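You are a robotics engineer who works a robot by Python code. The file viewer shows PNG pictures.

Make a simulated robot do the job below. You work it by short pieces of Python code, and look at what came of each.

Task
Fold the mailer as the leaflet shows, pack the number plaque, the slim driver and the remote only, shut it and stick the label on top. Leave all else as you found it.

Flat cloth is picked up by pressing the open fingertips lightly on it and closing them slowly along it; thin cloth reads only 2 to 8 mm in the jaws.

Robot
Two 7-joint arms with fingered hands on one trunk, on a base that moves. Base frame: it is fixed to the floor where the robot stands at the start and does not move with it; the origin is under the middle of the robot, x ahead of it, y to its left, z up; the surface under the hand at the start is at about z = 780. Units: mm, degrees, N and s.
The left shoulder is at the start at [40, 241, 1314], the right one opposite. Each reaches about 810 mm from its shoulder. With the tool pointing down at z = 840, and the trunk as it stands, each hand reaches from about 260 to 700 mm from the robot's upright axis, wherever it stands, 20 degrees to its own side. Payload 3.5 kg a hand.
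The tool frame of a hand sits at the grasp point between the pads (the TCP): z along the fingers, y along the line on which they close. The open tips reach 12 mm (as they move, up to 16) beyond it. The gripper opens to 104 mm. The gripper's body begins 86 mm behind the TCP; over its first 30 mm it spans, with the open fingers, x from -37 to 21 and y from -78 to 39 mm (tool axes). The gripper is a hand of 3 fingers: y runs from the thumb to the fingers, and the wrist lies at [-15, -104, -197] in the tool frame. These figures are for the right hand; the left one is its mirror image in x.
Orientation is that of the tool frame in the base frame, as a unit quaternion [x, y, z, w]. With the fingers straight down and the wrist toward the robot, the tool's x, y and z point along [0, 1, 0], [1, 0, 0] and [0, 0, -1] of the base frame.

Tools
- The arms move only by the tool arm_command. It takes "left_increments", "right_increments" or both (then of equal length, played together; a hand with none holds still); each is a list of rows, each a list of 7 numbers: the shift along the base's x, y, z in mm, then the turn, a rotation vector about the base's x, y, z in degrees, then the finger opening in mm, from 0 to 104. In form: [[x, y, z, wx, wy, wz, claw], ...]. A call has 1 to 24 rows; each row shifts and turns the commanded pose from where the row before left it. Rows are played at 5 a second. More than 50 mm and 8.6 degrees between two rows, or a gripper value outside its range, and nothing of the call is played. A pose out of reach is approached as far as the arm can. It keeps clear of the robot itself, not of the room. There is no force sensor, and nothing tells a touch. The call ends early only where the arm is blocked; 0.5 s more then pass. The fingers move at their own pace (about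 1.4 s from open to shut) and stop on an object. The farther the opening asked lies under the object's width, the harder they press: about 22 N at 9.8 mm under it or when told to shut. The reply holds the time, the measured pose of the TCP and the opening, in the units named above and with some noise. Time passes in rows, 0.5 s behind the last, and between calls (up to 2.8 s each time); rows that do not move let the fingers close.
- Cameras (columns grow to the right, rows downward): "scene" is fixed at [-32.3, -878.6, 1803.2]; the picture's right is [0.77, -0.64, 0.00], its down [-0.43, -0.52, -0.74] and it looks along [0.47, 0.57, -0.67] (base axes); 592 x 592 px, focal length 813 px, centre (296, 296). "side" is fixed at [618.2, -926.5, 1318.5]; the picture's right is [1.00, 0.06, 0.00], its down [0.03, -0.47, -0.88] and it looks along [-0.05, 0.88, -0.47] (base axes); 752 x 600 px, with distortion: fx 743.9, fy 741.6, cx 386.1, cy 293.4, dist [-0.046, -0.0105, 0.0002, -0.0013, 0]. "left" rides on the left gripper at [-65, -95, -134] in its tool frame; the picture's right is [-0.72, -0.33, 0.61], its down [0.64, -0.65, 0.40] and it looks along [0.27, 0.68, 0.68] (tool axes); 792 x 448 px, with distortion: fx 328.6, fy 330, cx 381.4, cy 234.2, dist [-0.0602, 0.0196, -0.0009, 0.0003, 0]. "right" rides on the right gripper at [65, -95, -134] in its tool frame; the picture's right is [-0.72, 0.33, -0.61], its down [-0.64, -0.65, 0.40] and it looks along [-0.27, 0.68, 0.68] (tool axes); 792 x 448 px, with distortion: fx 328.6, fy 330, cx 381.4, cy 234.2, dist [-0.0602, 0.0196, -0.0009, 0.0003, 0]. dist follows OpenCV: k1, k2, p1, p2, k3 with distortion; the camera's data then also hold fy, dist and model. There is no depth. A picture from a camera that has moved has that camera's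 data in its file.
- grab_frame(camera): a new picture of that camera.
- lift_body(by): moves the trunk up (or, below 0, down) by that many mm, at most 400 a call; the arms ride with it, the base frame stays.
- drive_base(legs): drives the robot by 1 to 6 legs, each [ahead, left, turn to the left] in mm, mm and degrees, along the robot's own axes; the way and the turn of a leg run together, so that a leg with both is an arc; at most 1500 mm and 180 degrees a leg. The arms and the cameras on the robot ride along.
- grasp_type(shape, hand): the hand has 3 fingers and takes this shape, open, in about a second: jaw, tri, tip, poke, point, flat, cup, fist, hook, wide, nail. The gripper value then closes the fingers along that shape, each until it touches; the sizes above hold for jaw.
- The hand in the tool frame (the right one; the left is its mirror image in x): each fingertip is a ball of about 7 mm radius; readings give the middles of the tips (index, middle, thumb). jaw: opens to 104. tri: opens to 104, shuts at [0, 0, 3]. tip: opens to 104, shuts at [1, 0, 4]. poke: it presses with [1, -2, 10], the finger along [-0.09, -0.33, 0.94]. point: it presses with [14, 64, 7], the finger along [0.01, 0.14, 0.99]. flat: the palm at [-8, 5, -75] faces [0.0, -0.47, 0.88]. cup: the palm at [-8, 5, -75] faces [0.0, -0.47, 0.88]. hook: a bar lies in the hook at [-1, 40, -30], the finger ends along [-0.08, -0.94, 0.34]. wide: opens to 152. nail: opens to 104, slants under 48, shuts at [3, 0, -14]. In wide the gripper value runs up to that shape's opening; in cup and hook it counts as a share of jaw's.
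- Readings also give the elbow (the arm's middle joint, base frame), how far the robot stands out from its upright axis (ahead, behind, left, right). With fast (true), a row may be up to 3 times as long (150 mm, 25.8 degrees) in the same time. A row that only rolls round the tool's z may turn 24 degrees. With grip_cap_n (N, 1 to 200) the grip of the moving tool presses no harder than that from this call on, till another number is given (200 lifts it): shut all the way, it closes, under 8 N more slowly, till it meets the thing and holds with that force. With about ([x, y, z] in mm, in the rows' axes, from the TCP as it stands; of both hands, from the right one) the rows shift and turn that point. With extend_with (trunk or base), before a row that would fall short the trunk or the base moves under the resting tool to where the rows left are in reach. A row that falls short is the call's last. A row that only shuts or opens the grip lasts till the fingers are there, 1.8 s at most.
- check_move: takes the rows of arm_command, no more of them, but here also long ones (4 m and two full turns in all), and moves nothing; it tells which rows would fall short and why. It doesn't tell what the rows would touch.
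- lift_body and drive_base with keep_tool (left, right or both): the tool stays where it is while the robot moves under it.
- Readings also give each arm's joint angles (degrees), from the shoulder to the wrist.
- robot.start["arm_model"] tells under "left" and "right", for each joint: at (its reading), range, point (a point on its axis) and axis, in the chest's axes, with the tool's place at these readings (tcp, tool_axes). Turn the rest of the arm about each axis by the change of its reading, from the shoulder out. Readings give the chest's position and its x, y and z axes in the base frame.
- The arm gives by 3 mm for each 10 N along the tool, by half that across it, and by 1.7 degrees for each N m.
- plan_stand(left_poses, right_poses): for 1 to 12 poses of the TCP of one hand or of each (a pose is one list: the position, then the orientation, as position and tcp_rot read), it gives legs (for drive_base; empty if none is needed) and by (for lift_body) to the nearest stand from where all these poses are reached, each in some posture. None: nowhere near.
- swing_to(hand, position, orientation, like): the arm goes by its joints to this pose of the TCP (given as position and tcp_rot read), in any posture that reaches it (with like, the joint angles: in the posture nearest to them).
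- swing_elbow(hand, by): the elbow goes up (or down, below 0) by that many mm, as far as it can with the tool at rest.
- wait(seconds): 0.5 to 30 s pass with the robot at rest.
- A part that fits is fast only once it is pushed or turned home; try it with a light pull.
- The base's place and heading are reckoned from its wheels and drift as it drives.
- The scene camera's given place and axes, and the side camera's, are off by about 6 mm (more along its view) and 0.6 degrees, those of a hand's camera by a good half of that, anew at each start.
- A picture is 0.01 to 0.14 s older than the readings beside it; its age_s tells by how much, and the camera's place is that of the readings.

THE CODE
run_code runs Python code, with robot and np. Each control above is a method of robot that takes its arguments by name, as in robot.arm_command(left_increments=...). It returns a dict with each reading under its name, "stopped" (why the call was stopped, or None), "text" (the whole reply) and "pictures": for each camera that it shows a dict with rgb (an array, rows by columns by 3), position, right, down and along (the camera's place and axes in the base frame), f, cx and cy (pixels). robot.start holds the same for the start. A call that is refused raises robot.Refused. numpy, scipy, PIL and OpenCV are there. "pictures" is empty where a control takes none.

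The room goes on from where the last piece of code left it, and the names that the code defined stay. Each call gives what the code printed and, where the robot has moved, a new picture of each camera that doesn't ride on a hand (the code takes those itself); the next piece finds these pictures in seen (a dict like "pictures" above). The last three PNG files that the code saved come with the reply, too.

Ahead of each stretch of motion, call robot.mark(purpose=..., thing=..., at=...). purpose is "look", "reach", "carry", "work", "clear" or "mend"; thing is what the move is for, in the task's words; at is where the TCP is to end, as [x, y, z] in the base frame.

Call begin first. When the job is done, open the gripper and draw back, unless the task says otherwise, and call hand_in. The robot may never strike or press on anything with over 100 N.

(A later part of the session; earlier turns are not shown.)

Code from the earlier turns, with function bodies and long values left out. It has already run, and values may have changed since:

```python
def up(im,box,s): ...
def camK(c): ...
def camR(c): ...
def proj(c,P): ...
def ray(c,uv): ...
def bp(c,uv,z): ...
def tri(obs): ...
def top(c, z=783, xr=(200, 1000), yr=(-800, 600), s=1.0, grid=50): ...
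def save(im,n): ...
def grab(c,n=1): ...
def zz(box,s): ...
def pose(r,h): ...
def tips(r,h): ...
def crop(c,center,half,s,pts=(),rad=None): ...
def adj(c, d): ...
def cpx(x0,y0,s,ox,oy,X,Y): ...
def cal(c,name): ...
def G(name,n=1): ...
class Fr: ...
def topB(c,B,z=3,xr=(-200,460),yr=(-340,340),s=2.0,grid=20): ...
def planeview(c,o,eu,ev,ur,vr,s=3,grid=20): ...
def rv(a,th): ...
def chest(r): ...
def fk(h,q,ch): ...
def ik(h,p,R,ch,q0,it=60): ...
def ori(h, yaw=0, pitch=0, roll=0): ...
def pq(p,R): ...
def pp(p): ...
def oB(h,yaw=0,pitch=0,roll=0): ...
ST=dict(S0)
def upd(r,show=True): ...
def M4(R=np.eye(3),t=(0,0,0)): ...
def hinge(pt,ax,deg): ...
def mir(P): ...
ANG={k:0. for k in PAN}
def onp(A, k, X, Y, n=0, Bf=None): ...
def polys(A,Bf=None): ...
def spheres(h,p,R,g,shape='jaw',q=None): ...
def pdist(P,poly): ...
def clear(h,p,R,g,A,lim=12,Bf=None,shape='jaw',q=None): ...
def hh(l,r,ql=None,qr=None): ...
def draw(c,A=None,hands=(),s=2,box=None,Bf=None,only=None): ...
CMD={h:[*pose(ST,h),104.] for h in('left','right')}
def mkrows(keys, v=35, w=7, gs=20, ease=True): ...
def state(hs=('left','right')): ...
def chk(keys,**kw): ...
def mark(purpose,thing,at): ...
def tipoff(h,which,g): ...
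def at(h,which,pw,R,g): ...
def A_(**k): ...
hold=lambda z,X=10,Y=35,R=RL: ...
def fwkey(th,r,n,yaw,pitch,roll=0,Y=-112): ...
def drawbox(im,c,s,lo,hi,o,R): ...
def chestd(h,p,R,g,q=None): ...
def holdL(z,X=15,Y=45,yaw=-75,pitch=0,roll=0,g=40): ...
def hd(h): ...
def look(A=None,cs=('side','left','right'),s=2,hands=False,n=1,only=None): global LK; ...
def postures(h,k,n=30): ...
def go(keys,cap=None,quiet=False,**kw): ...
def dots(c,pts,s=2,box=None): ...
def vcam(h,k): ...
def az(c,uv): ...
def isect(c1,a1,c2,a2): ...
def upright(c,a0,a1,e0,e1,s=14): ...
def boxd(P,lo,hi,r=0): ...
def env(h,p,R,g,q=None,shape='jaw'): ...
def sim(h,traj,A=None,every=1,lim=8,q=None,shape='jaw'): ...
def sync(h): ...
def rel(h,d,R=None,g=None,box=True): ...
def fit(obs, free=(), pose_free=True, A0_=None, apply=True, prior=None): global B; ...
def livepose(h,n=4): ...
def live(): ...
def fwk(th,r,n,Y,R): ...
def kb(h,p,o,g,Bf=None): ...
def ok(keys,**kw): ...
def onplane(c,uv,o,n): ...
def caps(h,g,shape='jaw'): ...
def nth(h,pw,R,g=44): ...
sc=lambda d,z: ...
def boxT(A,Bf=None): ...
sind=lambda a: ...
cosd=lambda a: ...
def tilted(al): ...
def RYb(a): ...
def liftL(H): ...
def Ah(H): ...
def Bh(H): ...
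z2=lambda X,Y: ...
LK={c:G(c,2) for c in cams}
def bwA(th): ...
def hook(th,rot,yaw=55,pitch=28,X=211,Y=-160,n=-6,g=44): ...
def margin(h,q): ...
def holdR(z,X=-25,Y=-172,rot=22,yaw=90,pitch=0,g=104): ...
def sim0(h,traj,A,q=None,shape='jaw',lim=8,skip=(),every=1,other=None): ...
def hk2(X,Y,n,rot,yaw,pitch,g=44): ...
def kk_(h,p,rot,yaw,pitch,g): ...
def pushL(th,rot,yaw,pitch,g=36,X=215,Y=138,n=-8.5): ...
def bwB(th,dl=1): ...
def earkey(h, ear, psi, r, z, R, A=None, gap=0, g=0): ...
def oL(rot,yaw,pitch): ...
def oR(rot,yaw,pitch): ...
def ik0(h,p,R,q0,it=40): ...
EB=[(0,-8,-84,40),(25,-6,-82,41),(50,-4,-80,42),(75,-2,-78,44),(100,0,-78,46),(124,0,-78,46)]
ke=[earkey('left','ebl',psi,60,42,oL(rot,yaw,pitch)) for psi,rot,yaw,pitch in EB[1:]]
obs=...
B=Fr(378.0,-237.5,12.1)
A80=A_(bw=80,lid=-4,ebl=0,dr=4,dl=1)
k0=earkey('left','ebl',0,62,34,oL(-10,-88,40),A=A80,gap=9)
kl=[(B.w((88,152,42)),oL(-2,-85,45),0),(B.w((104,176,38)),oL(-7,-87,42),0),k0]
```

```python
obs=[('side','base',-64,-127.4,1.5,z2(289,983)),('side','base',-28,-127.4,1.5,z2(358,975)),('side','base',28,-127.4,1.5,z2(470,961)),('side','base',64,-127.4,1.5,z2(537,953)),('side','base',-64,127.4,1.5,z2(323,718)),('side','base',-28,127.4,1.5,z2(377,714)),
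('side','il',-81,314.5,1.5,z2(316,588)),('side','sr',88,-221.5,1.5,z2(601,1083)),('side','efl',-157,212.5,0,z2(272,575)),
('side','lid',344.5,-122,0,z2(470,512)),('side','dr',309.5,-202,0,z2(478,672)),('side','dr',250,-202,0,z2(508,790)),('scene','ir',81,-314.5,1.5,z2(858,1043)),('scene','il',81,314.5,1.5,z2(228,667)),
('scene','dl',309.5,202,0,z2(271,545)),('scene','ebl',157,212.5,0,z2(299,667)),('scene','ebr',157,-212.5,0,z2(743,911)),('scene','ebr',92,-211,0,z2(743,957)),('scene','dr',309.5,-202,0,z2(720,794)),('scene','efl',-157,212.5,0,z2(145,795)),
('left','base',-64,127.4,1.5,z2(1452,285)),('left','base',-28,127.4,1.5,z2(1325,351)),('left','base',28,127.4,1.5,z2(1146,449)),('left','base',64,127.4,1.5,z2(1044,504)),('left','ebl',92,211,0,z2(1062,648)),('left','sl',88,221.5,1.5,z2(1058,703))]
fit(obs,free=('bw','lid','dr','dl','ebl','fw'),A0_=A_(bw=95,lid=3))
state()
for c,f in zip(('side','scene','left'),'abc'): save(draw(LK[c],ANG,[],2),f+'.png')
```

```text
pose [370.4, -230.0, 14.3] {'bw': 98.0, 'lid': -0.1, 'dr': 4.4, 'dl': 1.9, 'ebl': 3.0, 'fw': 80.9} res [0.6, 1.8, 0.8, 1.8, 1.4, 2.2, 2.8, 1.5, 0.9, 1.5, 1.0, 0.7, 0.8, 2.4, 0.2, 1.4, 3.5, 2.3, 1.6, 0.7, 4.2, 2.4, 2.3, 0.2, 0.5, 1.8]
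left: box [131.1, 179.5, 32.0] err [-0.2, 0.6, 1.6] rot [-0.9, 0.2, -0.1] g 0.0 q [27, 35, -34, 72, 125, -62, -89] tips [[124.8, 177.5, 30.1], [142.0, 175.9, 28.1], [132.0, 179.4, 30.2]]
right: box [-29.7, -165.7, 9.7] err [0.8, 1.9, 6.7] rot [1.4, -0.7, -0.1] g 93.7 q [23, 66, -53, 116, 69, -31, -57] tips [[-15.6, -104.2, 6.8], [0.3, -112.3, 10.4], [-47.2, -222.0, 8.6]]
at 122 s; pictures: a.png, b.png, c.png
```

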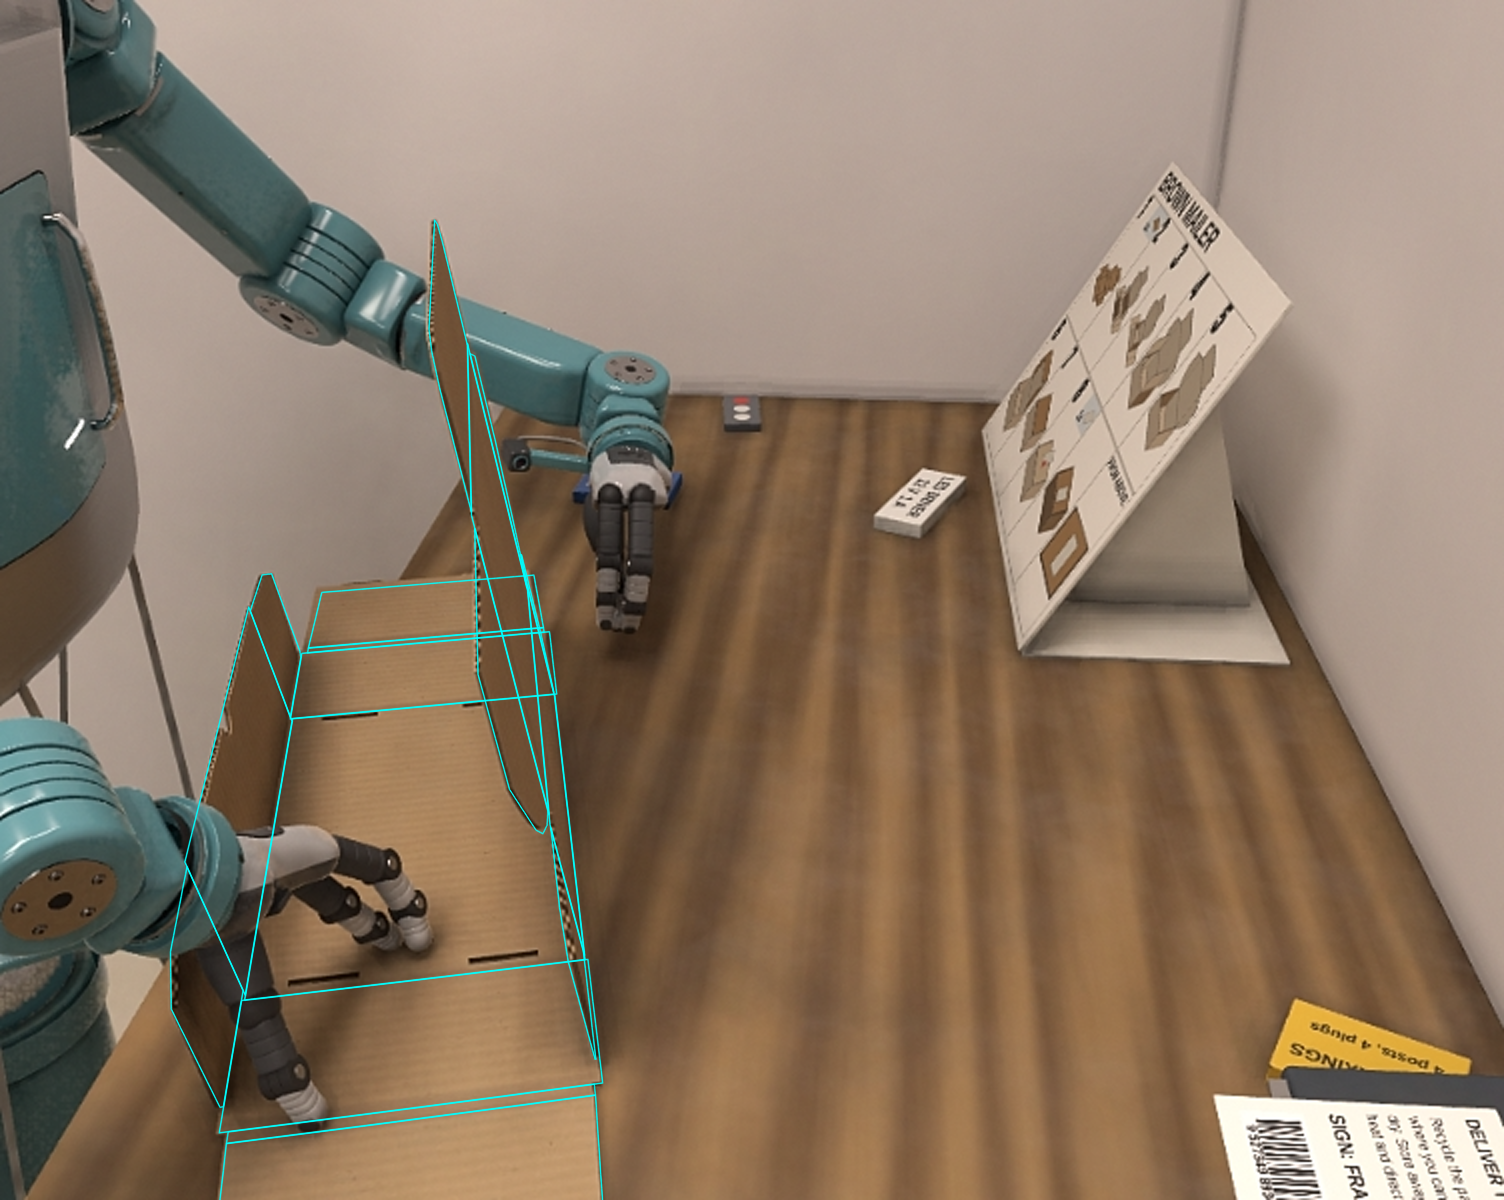

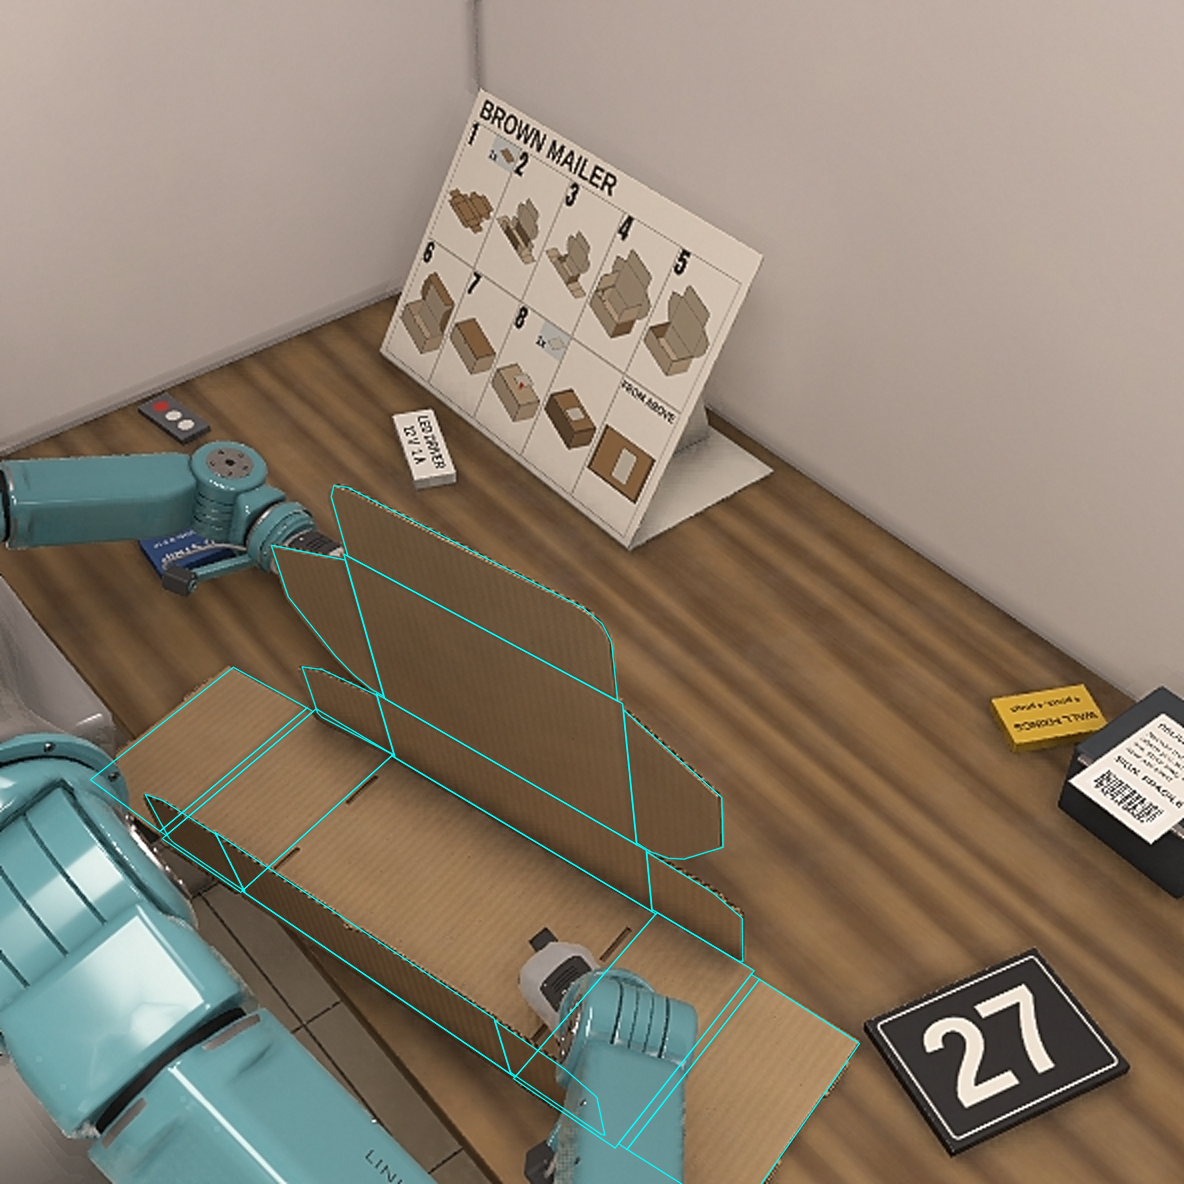

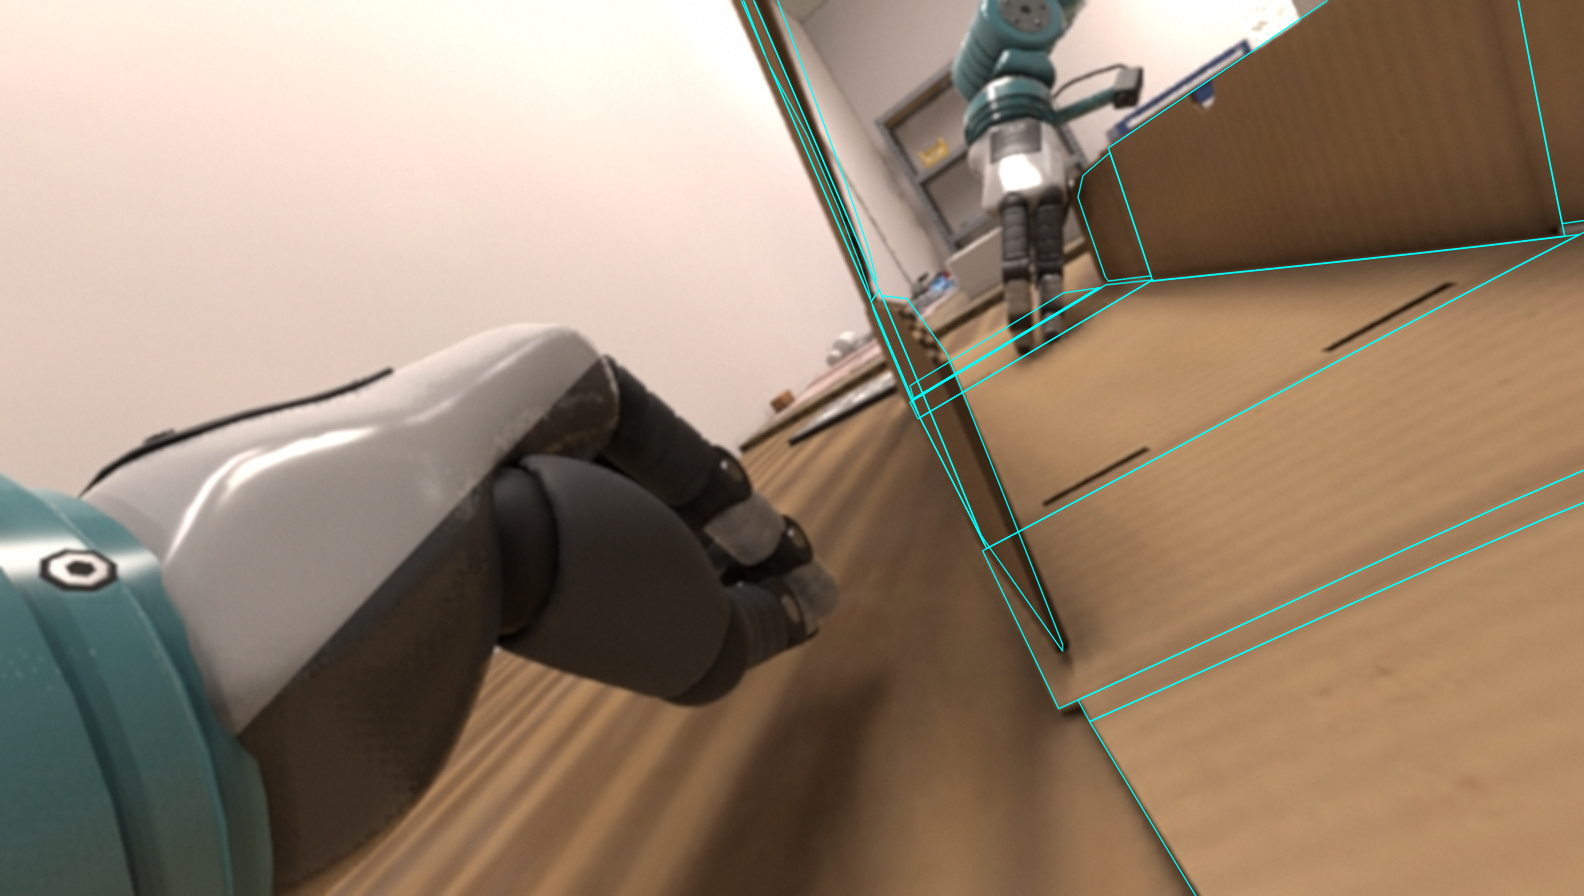

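```python
Bn=Fr(401,-224,5.0)
def kF(F,h,p,rot,yaw,pitch,g): return (F.w(p),F.R@rv(np.array([0,-1.,0]),np.radians(rot))@F.R.T@ori(h,yaw+F.yaw,pitch,0),g)
def inF(F,k): return (F.w(B.l(k[0])),F.R@B.R.T@k[1],k[2])
kr=[kF(B,'right',(-22,-155,24),22,76,-3,104),kF(B,'right',(35,-40,28),26,86,-2,104),kF(B,'right',(57,40,22),27,92,-1,104),kF(Bn,'right',(63.5,42,22),27,94,-1,104)]
k0=inF(Bn,earkey('left','ebl',0,62,34,oL(-6,-86,40),A=A80,gap=12))
kl=[tuple(CMD['left']),(CMD['left'][0]*.6+k0[0]*.4,CMD['left'][1],0),(CMD['left'][0]*.25+k0[0]*.75,k0[1],0),k0]
rows,traj=mkrows({'left':kl,'right':kr},v=[20,35,35,16])
q=sim0('right',traj['right'],ANG,lim=10,other=traj['left'])
sim0('left',traj['left'][-1:],ANG)
print(clear('right',*kr[-1],ANG,Bf=Bn),clear('left',*k0,ANG,Bf=Bn,lim=40))
print(ok({'left':kl,'right':kr},v=[20,35,35,16]))
```

```text
1 [-28, -163, 15] [25, 67, -53, 116, 75, -32, -62] 0 elb [125, -674, 1081] {} {'base:index': 1.4, 'base:middle': 6.7, 'sr:thumb': 0.9, 'pr:thumb': 1.0, 'ir:thumb': 3.9, 'table:thumb': 3.9, 'table:index': 4.4, 'table:middle': 9.7} 
2 [-19, -150, 25] [27, 65, -53, 116, 78, -35, -66] 0 elb [134, -670, 1076] {} {'sr:thumb': 9.2} 
3 [-4, -125, 26] [30, 60, -54, 115, 73, -39, -63] 0 elb [148, -655, 1058] {} {} 
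4 [14, -90, 27] [33, 53, -56, 115, 66, -43, -60] 0 elb [166, -633, 1037] {} {} 
5 [31, -54, 28] [35, 46, -58, 113, 60, -46, -57] 0 elb [185, -607, 1017] {} {} 
6 [42, -16, 27] [37, 40, -60, 112, 56, -49, -56] 0 elb [201, -579, 1002] {} {} 
7 [53, 25, 24] [39, 32, -62, 108, 52, -52, -55] 0 elb [218, -545, 989] {} {'base:index': 6.4, 'table:index': 9.4} 
8 [58, 40, 22] [40, 29, -63, 106, 51, -53, -55] 0 elb [225, -532, 986] {} {'base:index': 4.4, 'bw:middle': 6.8, 'table:index': 7.4} 
9 [68, 38, 22] [40, 28, -63, 105, 51, -53, -54] 0 elb [229, -527, 986] {} {'base:index': 4.0, 'bw:thumb': 4.9, 'bw:middle': -4.7, 'lid:palm': 5.1, 'lid:wrist': 5.8, 'lid:flange': 5.9, 'table:index': 7.0} 
10 [87, 33, 22] [41, 27, -62, 101, 49, -53, -52] 0 elb [235, -518, 986] {} {'base:index': 3.7, 'bw:thumb': -8.8, 'bw:index': -8.6, 'bw:middle': -9.8, 'bw:palm': 1.1, 'lid:palm': -15.2, 'lid:middle': -3.7, 'lid:flange': -9.5, 'lid:forearm': 0.1, 'lid:wrist': -8.0, 'lid:thumb': 5.8, 'tuck:wrist': 6.6, 'table:index': 6.7} 
11 [101, 30, 22] [42, 25, -61, 99, 48, -53, -50] 0 elb [239, -512, 985] {} {'bw:thumb': -11.4, 'bw:index': -9.8, 'bw:middle': -3.1, 'bw:palm': -0.5, 'lid:index': 1.7, 'lid:middle': -4.9, 'lid:palm': -17.5, 'lid:flange': -20.1, 'lid:forearm': -9.1, 'lid:wrist': -17.2, 'lid:thumb': -5.0, 'tuck:wrist': 0.5, 'tuck:forearm': 8.3, 'table:index': 6.5} 
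1 [185, 168, 29] [42, 27, -36, 49, 123, -73, -98] 0 elb [239, 195, 996] {} {} 
{'base:thumb': 11.7, 'base:index': 3.5, 'base:middle': 10.3, 'bw:thumb': 5.9, 'bw:middle': 3.0, 'lid:palm': 10.8, 'lid:wrist': 4.6, 'lid:flange': 6.4, 'table:index': 6.5} {'ebl:thumb': 32.9, 'ebl:index': 30.4, 'sl:thumb': 31.0, 'sl:index': 34.3, 'pl:thumb': 39.6, 'table:thumb': 13.7, 'table:index': 24.0, 'table:middle': 22.3}
True
at 124 s; pictures: scene, side
```

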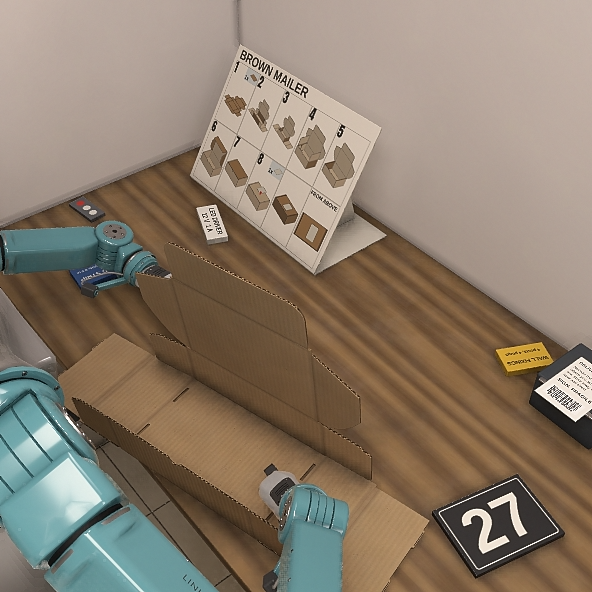

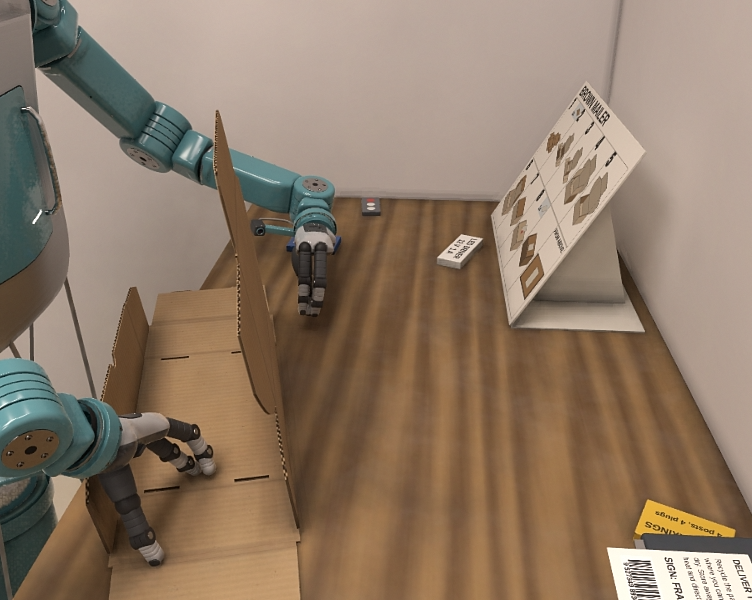

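```python
kr[-1]=kF(Bn,'right',(66,42,22),27,94,-1,104)
mark('mend','mailer blank (push it back from the edge)',kr[-1][0])
go({'left':kl,'right':kr},v=[20,35,35,14])
B=Bn
look(ANG,cs=('side','scene','left'))
```

```text
t 127.8 12 rows
left: box [187.6, 170.2, 30.7] err [2.1, 2.5, 1.4] rot [-0.7, 0.5, -0.1] g 0.0 q [42, 26, -35, 47, 122, -75, -99] tips [[181.2, 168.8, 28.4], [198.3, 165.6, 27.6], [188.6, 170.0, 28.9]]
right: box [102.8, 29.6, 21.9] err [-0.4, 0.4, -0.1] rot [0.3, 0.3, -0.2] g 103.5 q [42, 25, -61, 99, 48, -53, -50] tips [[104.4, 86.6, 13.3], [120.8, 88.1, 20.3], [97.1, -29.6, 22.0]]
at 128 s; pictures: scene, side, a.png, b.png, c.png
```

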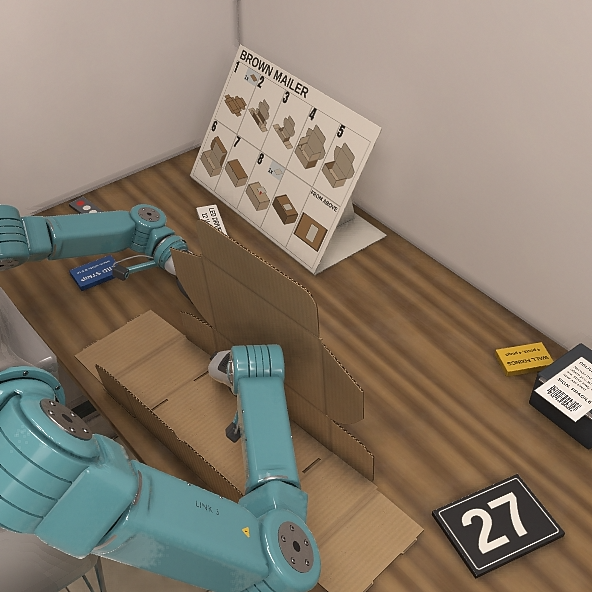

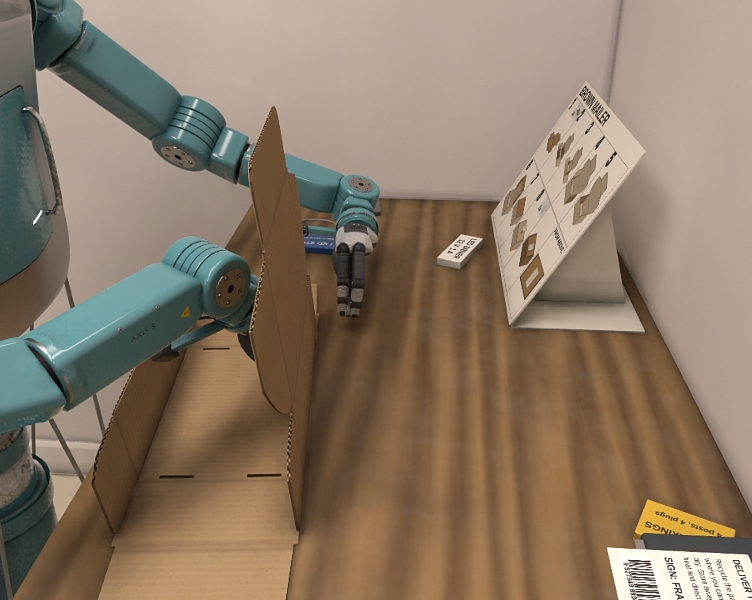

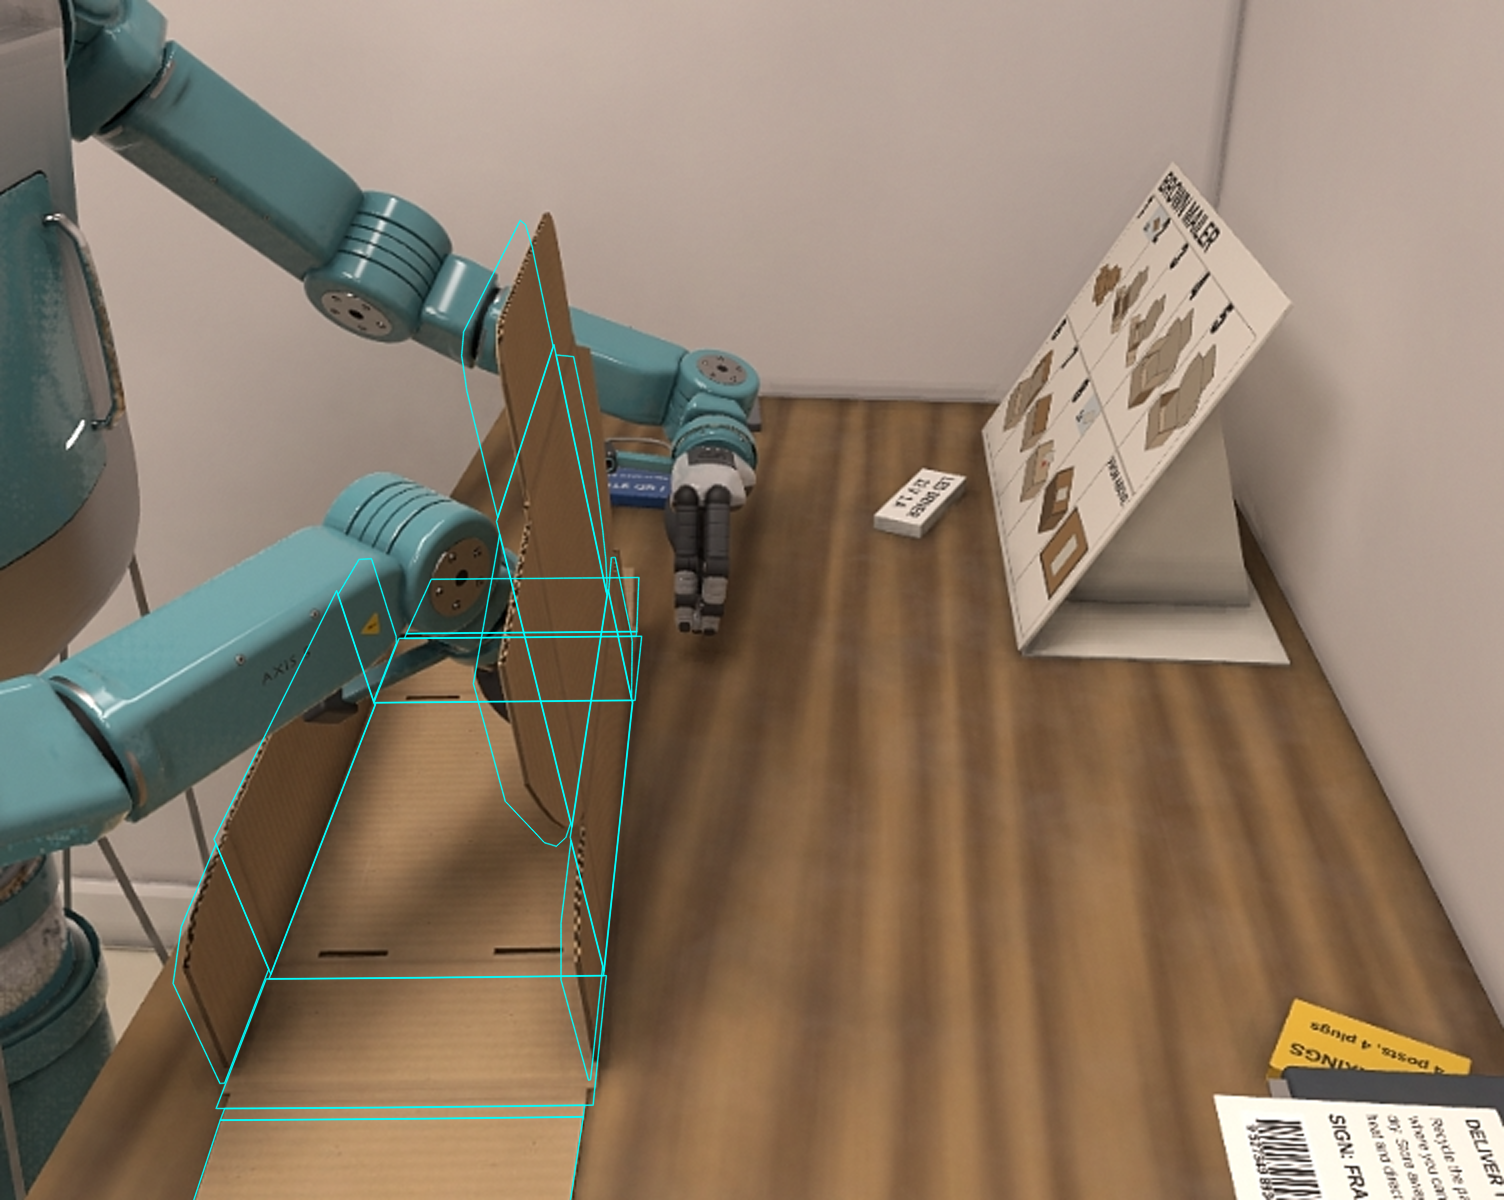

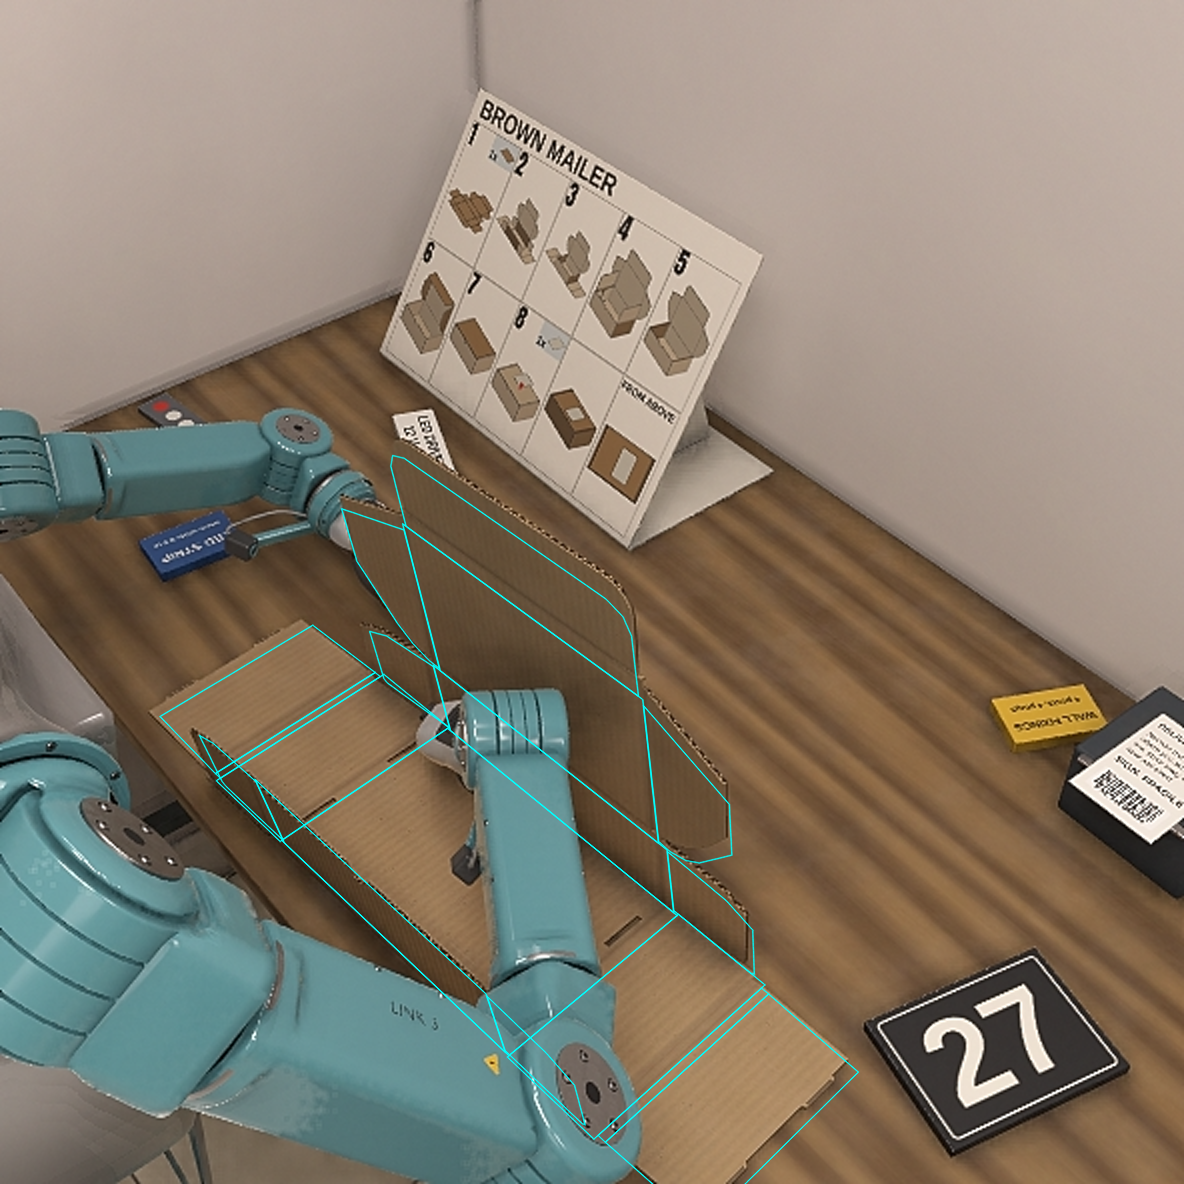

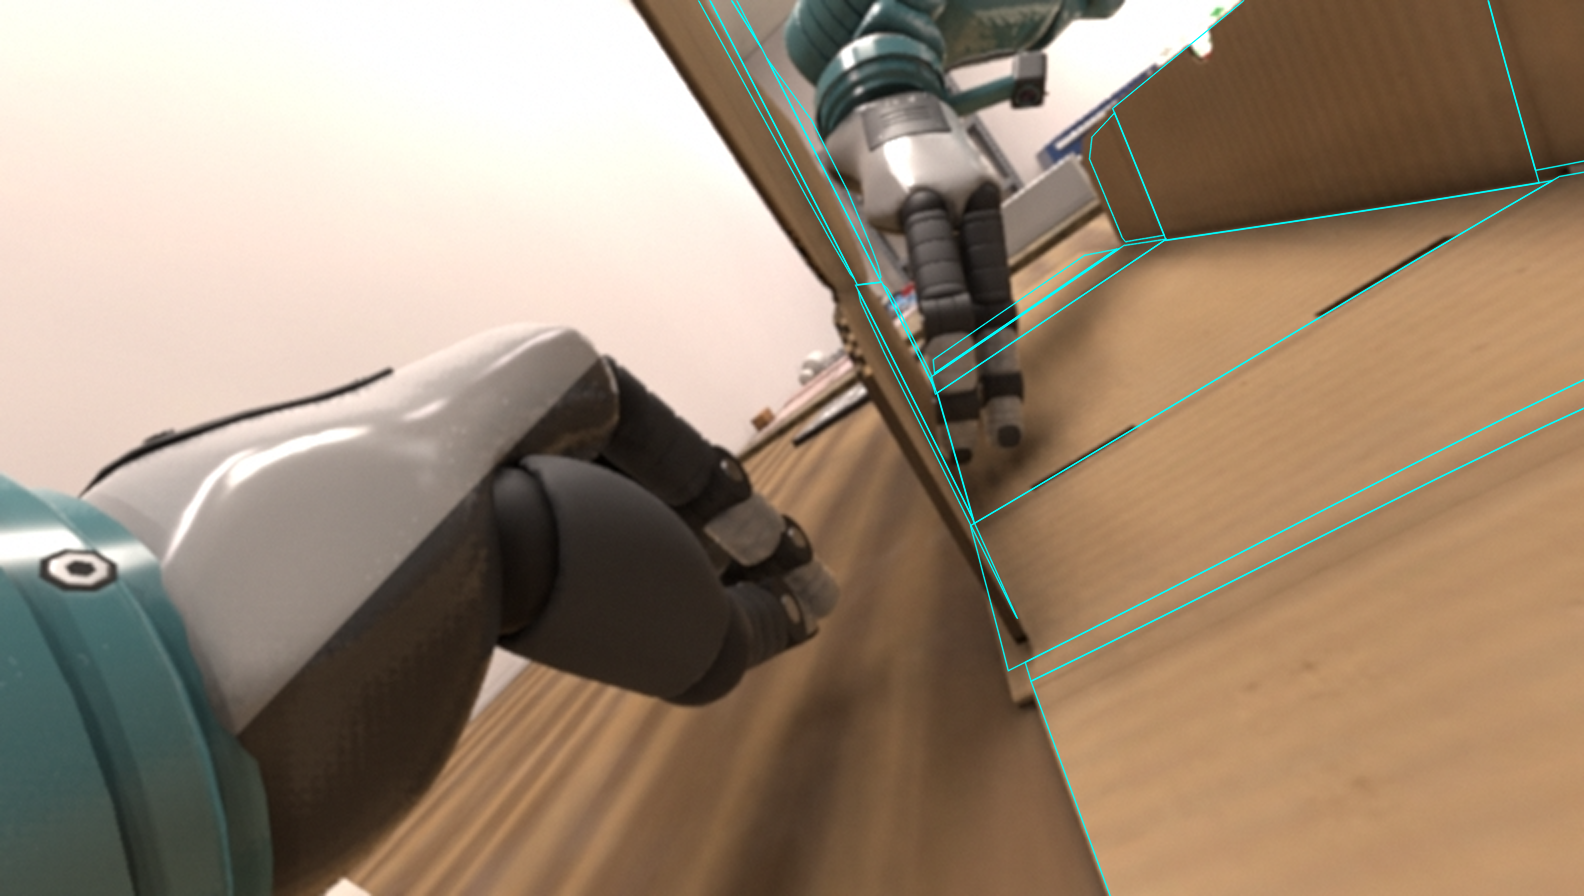

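```python
obs=[('side','base',-64,-127.4,1.5,z2(319,954)),('side','base',-28,-127.4,1.5,z2(387,953)),('side','base',28,-127.4,1.5,z2(494,951)),('side','base',-64,127.4,1.5,z2(407,697)),('side','base',-28,127.4,1.5,z2(459,697)),
('side','sr',88,-221.5,1.5,z2(595,1089)),('side','sr',-88,-221.5,1.5,z2(222,1094)),('side','il',81,314.5,1.5,z2(634,568)),('side','lid',344.5,-122,0,z2(525,504)),('side','dr',309.5,-202,0,z2(501,664)),('side','ebr',92,-211,0,z2(592,1064)),
('scene','ir',81,-314.5,1.5,z2(847,1060)),('scene','il',81,314.5,1.5,z2(304,620)),('scene','il',-81,314.5,1.5,z2(151,712)),('scene','dl',309.5,202,0,z2(340,495)),('scene','ebl',157,212.5,0,z2(362,624)),('scene','efl',-157,212.5,0,z2(192,730)),
('left','base',-64,127.4,1.5,z2(1453,237)),('left','base',-28,127.4,1.5,z2(1317,315)),('left','base',28,127.4,1.5,z2(1135,427)),('left','base',64,127.4,1.5,z2(1032,488)),('left','ebl',92,211,0,z2(1023,639))]
fit(obs,free=('bw','lid','dr','dl','ebl','fw'),A0_=ANG)
kr=[kF(B,'right',(58,15,23),24,91,-1,104),kF(B,'right',(55,-10,15),18,90,-2,104),kF(B,'right',(55,-13,5),13,90,-2,104),kF(B,'right',(55,-14,3),2,90,-2,104),kF(B,'right',(55,-14,3),-9,90,-2,104)]
q=np.array(ST['right_joint angles'],float)
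for k,th in zip(kr,(95,95,95,88,78)):
    q,e=ik0('right',k[0],k[1],q); print(np.round(q).astype(int).tolist(),pp(fk('right',q,chest(ST))[2][3]),{a:b for a,b in clear('right',*k,A_(bw=th,lid=0),q=q,lim=10).items() if 'table' not in a})
```

```text
pose [400.9, -214.4, 5.0] {'bw': 97.5, 'lid': -3.1, 'dr': 4.0, 'dl': 3.3, 'ebl': 3.5, 'fw': 79.8} res [0.8, 1.0, 1.2, 1.8, 2.4, 1.2, 1.9, 3.0, 2.5, 1.9, 0.2, 0.7, 1.5, 2.1, 1.2, 0.5, 0.6, 2.8, 1.4, 1.1, 0.4, 1.3]
[41, 28, -60, 101, 51, -54, -49] [234.0, -525.2, 987.3] {'base:index': 6.2, 'bw:middle': 6.7}
[42, 30, -59, 98, 58, -56, -50] [237.0, -534.8, 995.0] {'base:thumb': 3.8, 'base:index': -2.0, 'base:middle': 2.3, 'bw:middle': 9.3, 'lid:wrist': 1.2, 'lid:flange': 5.3, 'lid:forearm': 9.3, 'dr:wrist': 3.0}
[44, 28, -59, 93, 63, -59, -53] [244.8, -527.4, 997.1] {'base:thumb': -6.2, 'base:index': -6.6, 'base:middle': -8.7, 'bw:palm': 4.0, 'lid:palm': 3.5, 'lid:wrist': -15.4, 'lid:flange': -7.5, 'lid:forearm': -7.3, 'tuck:wrist': 8.0, 'dr:wrist': -13.8, 'dr:flange': 7.2, 'dr:forearm': -5.8}
[48, 24, -59, 83, 73, -66, -55] [266.0, -506.8, 1005.5] {'base:thumb': -8.2, 'base:index': -7.5, 'base:middle': -7.4, 'bw:palm': -2.1, 'lid:palm': -2.4, 'lid:wrist': -28.9, 'lid:flange': -18.0, 'lid:forearm': -20.9, 'tuck:wrist': 4.8, 'dr:wrist': -27.1, 'dr:flange': -1.4, 'dr:forearm': -19.1}
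[53, 19, -58, 69, 81, -74, -58] [286.5, -479.2, 1015.2] {'base:thumb': -8.2, 'base:index': -6.3, 'base:middle': -8.1, 'bw:palm': -4.1, 'lid:palm': -5.0, 'lid:wrist': -32.9, 'lid:flange': -21.2, 'lid:forearm': -24.9, 'tuck:wrist': 8.0, 'dr:wrist': -30.7, 'dr:flange': -3.5, 'dr:forearm': -22.8}
at 128 s; pictures: none, as the robot has not moved
```

```python
kr=[kF(B,'right',(57,15,23),24,91,-1,104),kF(B,'right',(55,-10,15),20,90,-2,104),kF(B,'right',(54,-13,5),17,90,-2,104),kF(B,'right',(55,-14,3.5),6,90,-2,104),kF(B,'right',(55,-14,3.5),-6,90,-2,104)]
A78=A_(bw=78,lid=-6,ebl=3)
k0=earkey('left','ebl',3,62,34,oL(-6,-86,40),A=A78,gap=6)
kl=[tuple(CMD['left'])]*4+[k0]
mark('reach','mailer base and back wall (hold them)',kr[-1][0])
if ok({'left':kl,'right':kr},v=[25,25,10,10,10],w=6): go({'left':kl,'right':kr},v=[25,25,10,10,10],w=6)
look(A78,cs=('side','scene','left'))
```

```text
t 129.9 8 rows
left: box [116.7, 195.7, 31.8] err [-1.2, 1.7, 2.2] rot [-0.7, 0.4, -0.2] g 0.0 q [40, 28, -34, 50, 123, -75, -98] tips [[110.6, 193.3, 29.5], [128.0, 192.9, 28.7], [117.7, 195.7, 30.0]]
right: box [59.2, -10.1, 13.5] err [3.8, 4.3, 10.0] rot [3.1, -0.9, -0.9] g 98.3 q [51, 20, -56, 74, 81, -71, -58] tips [[54.3, 43.8, 11.2], [70.3, 53.3, 9.8], [58.1, -70.4, 12.0]]
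at 130 s; pictures: scene, side, a.png, b.png, c.png
```

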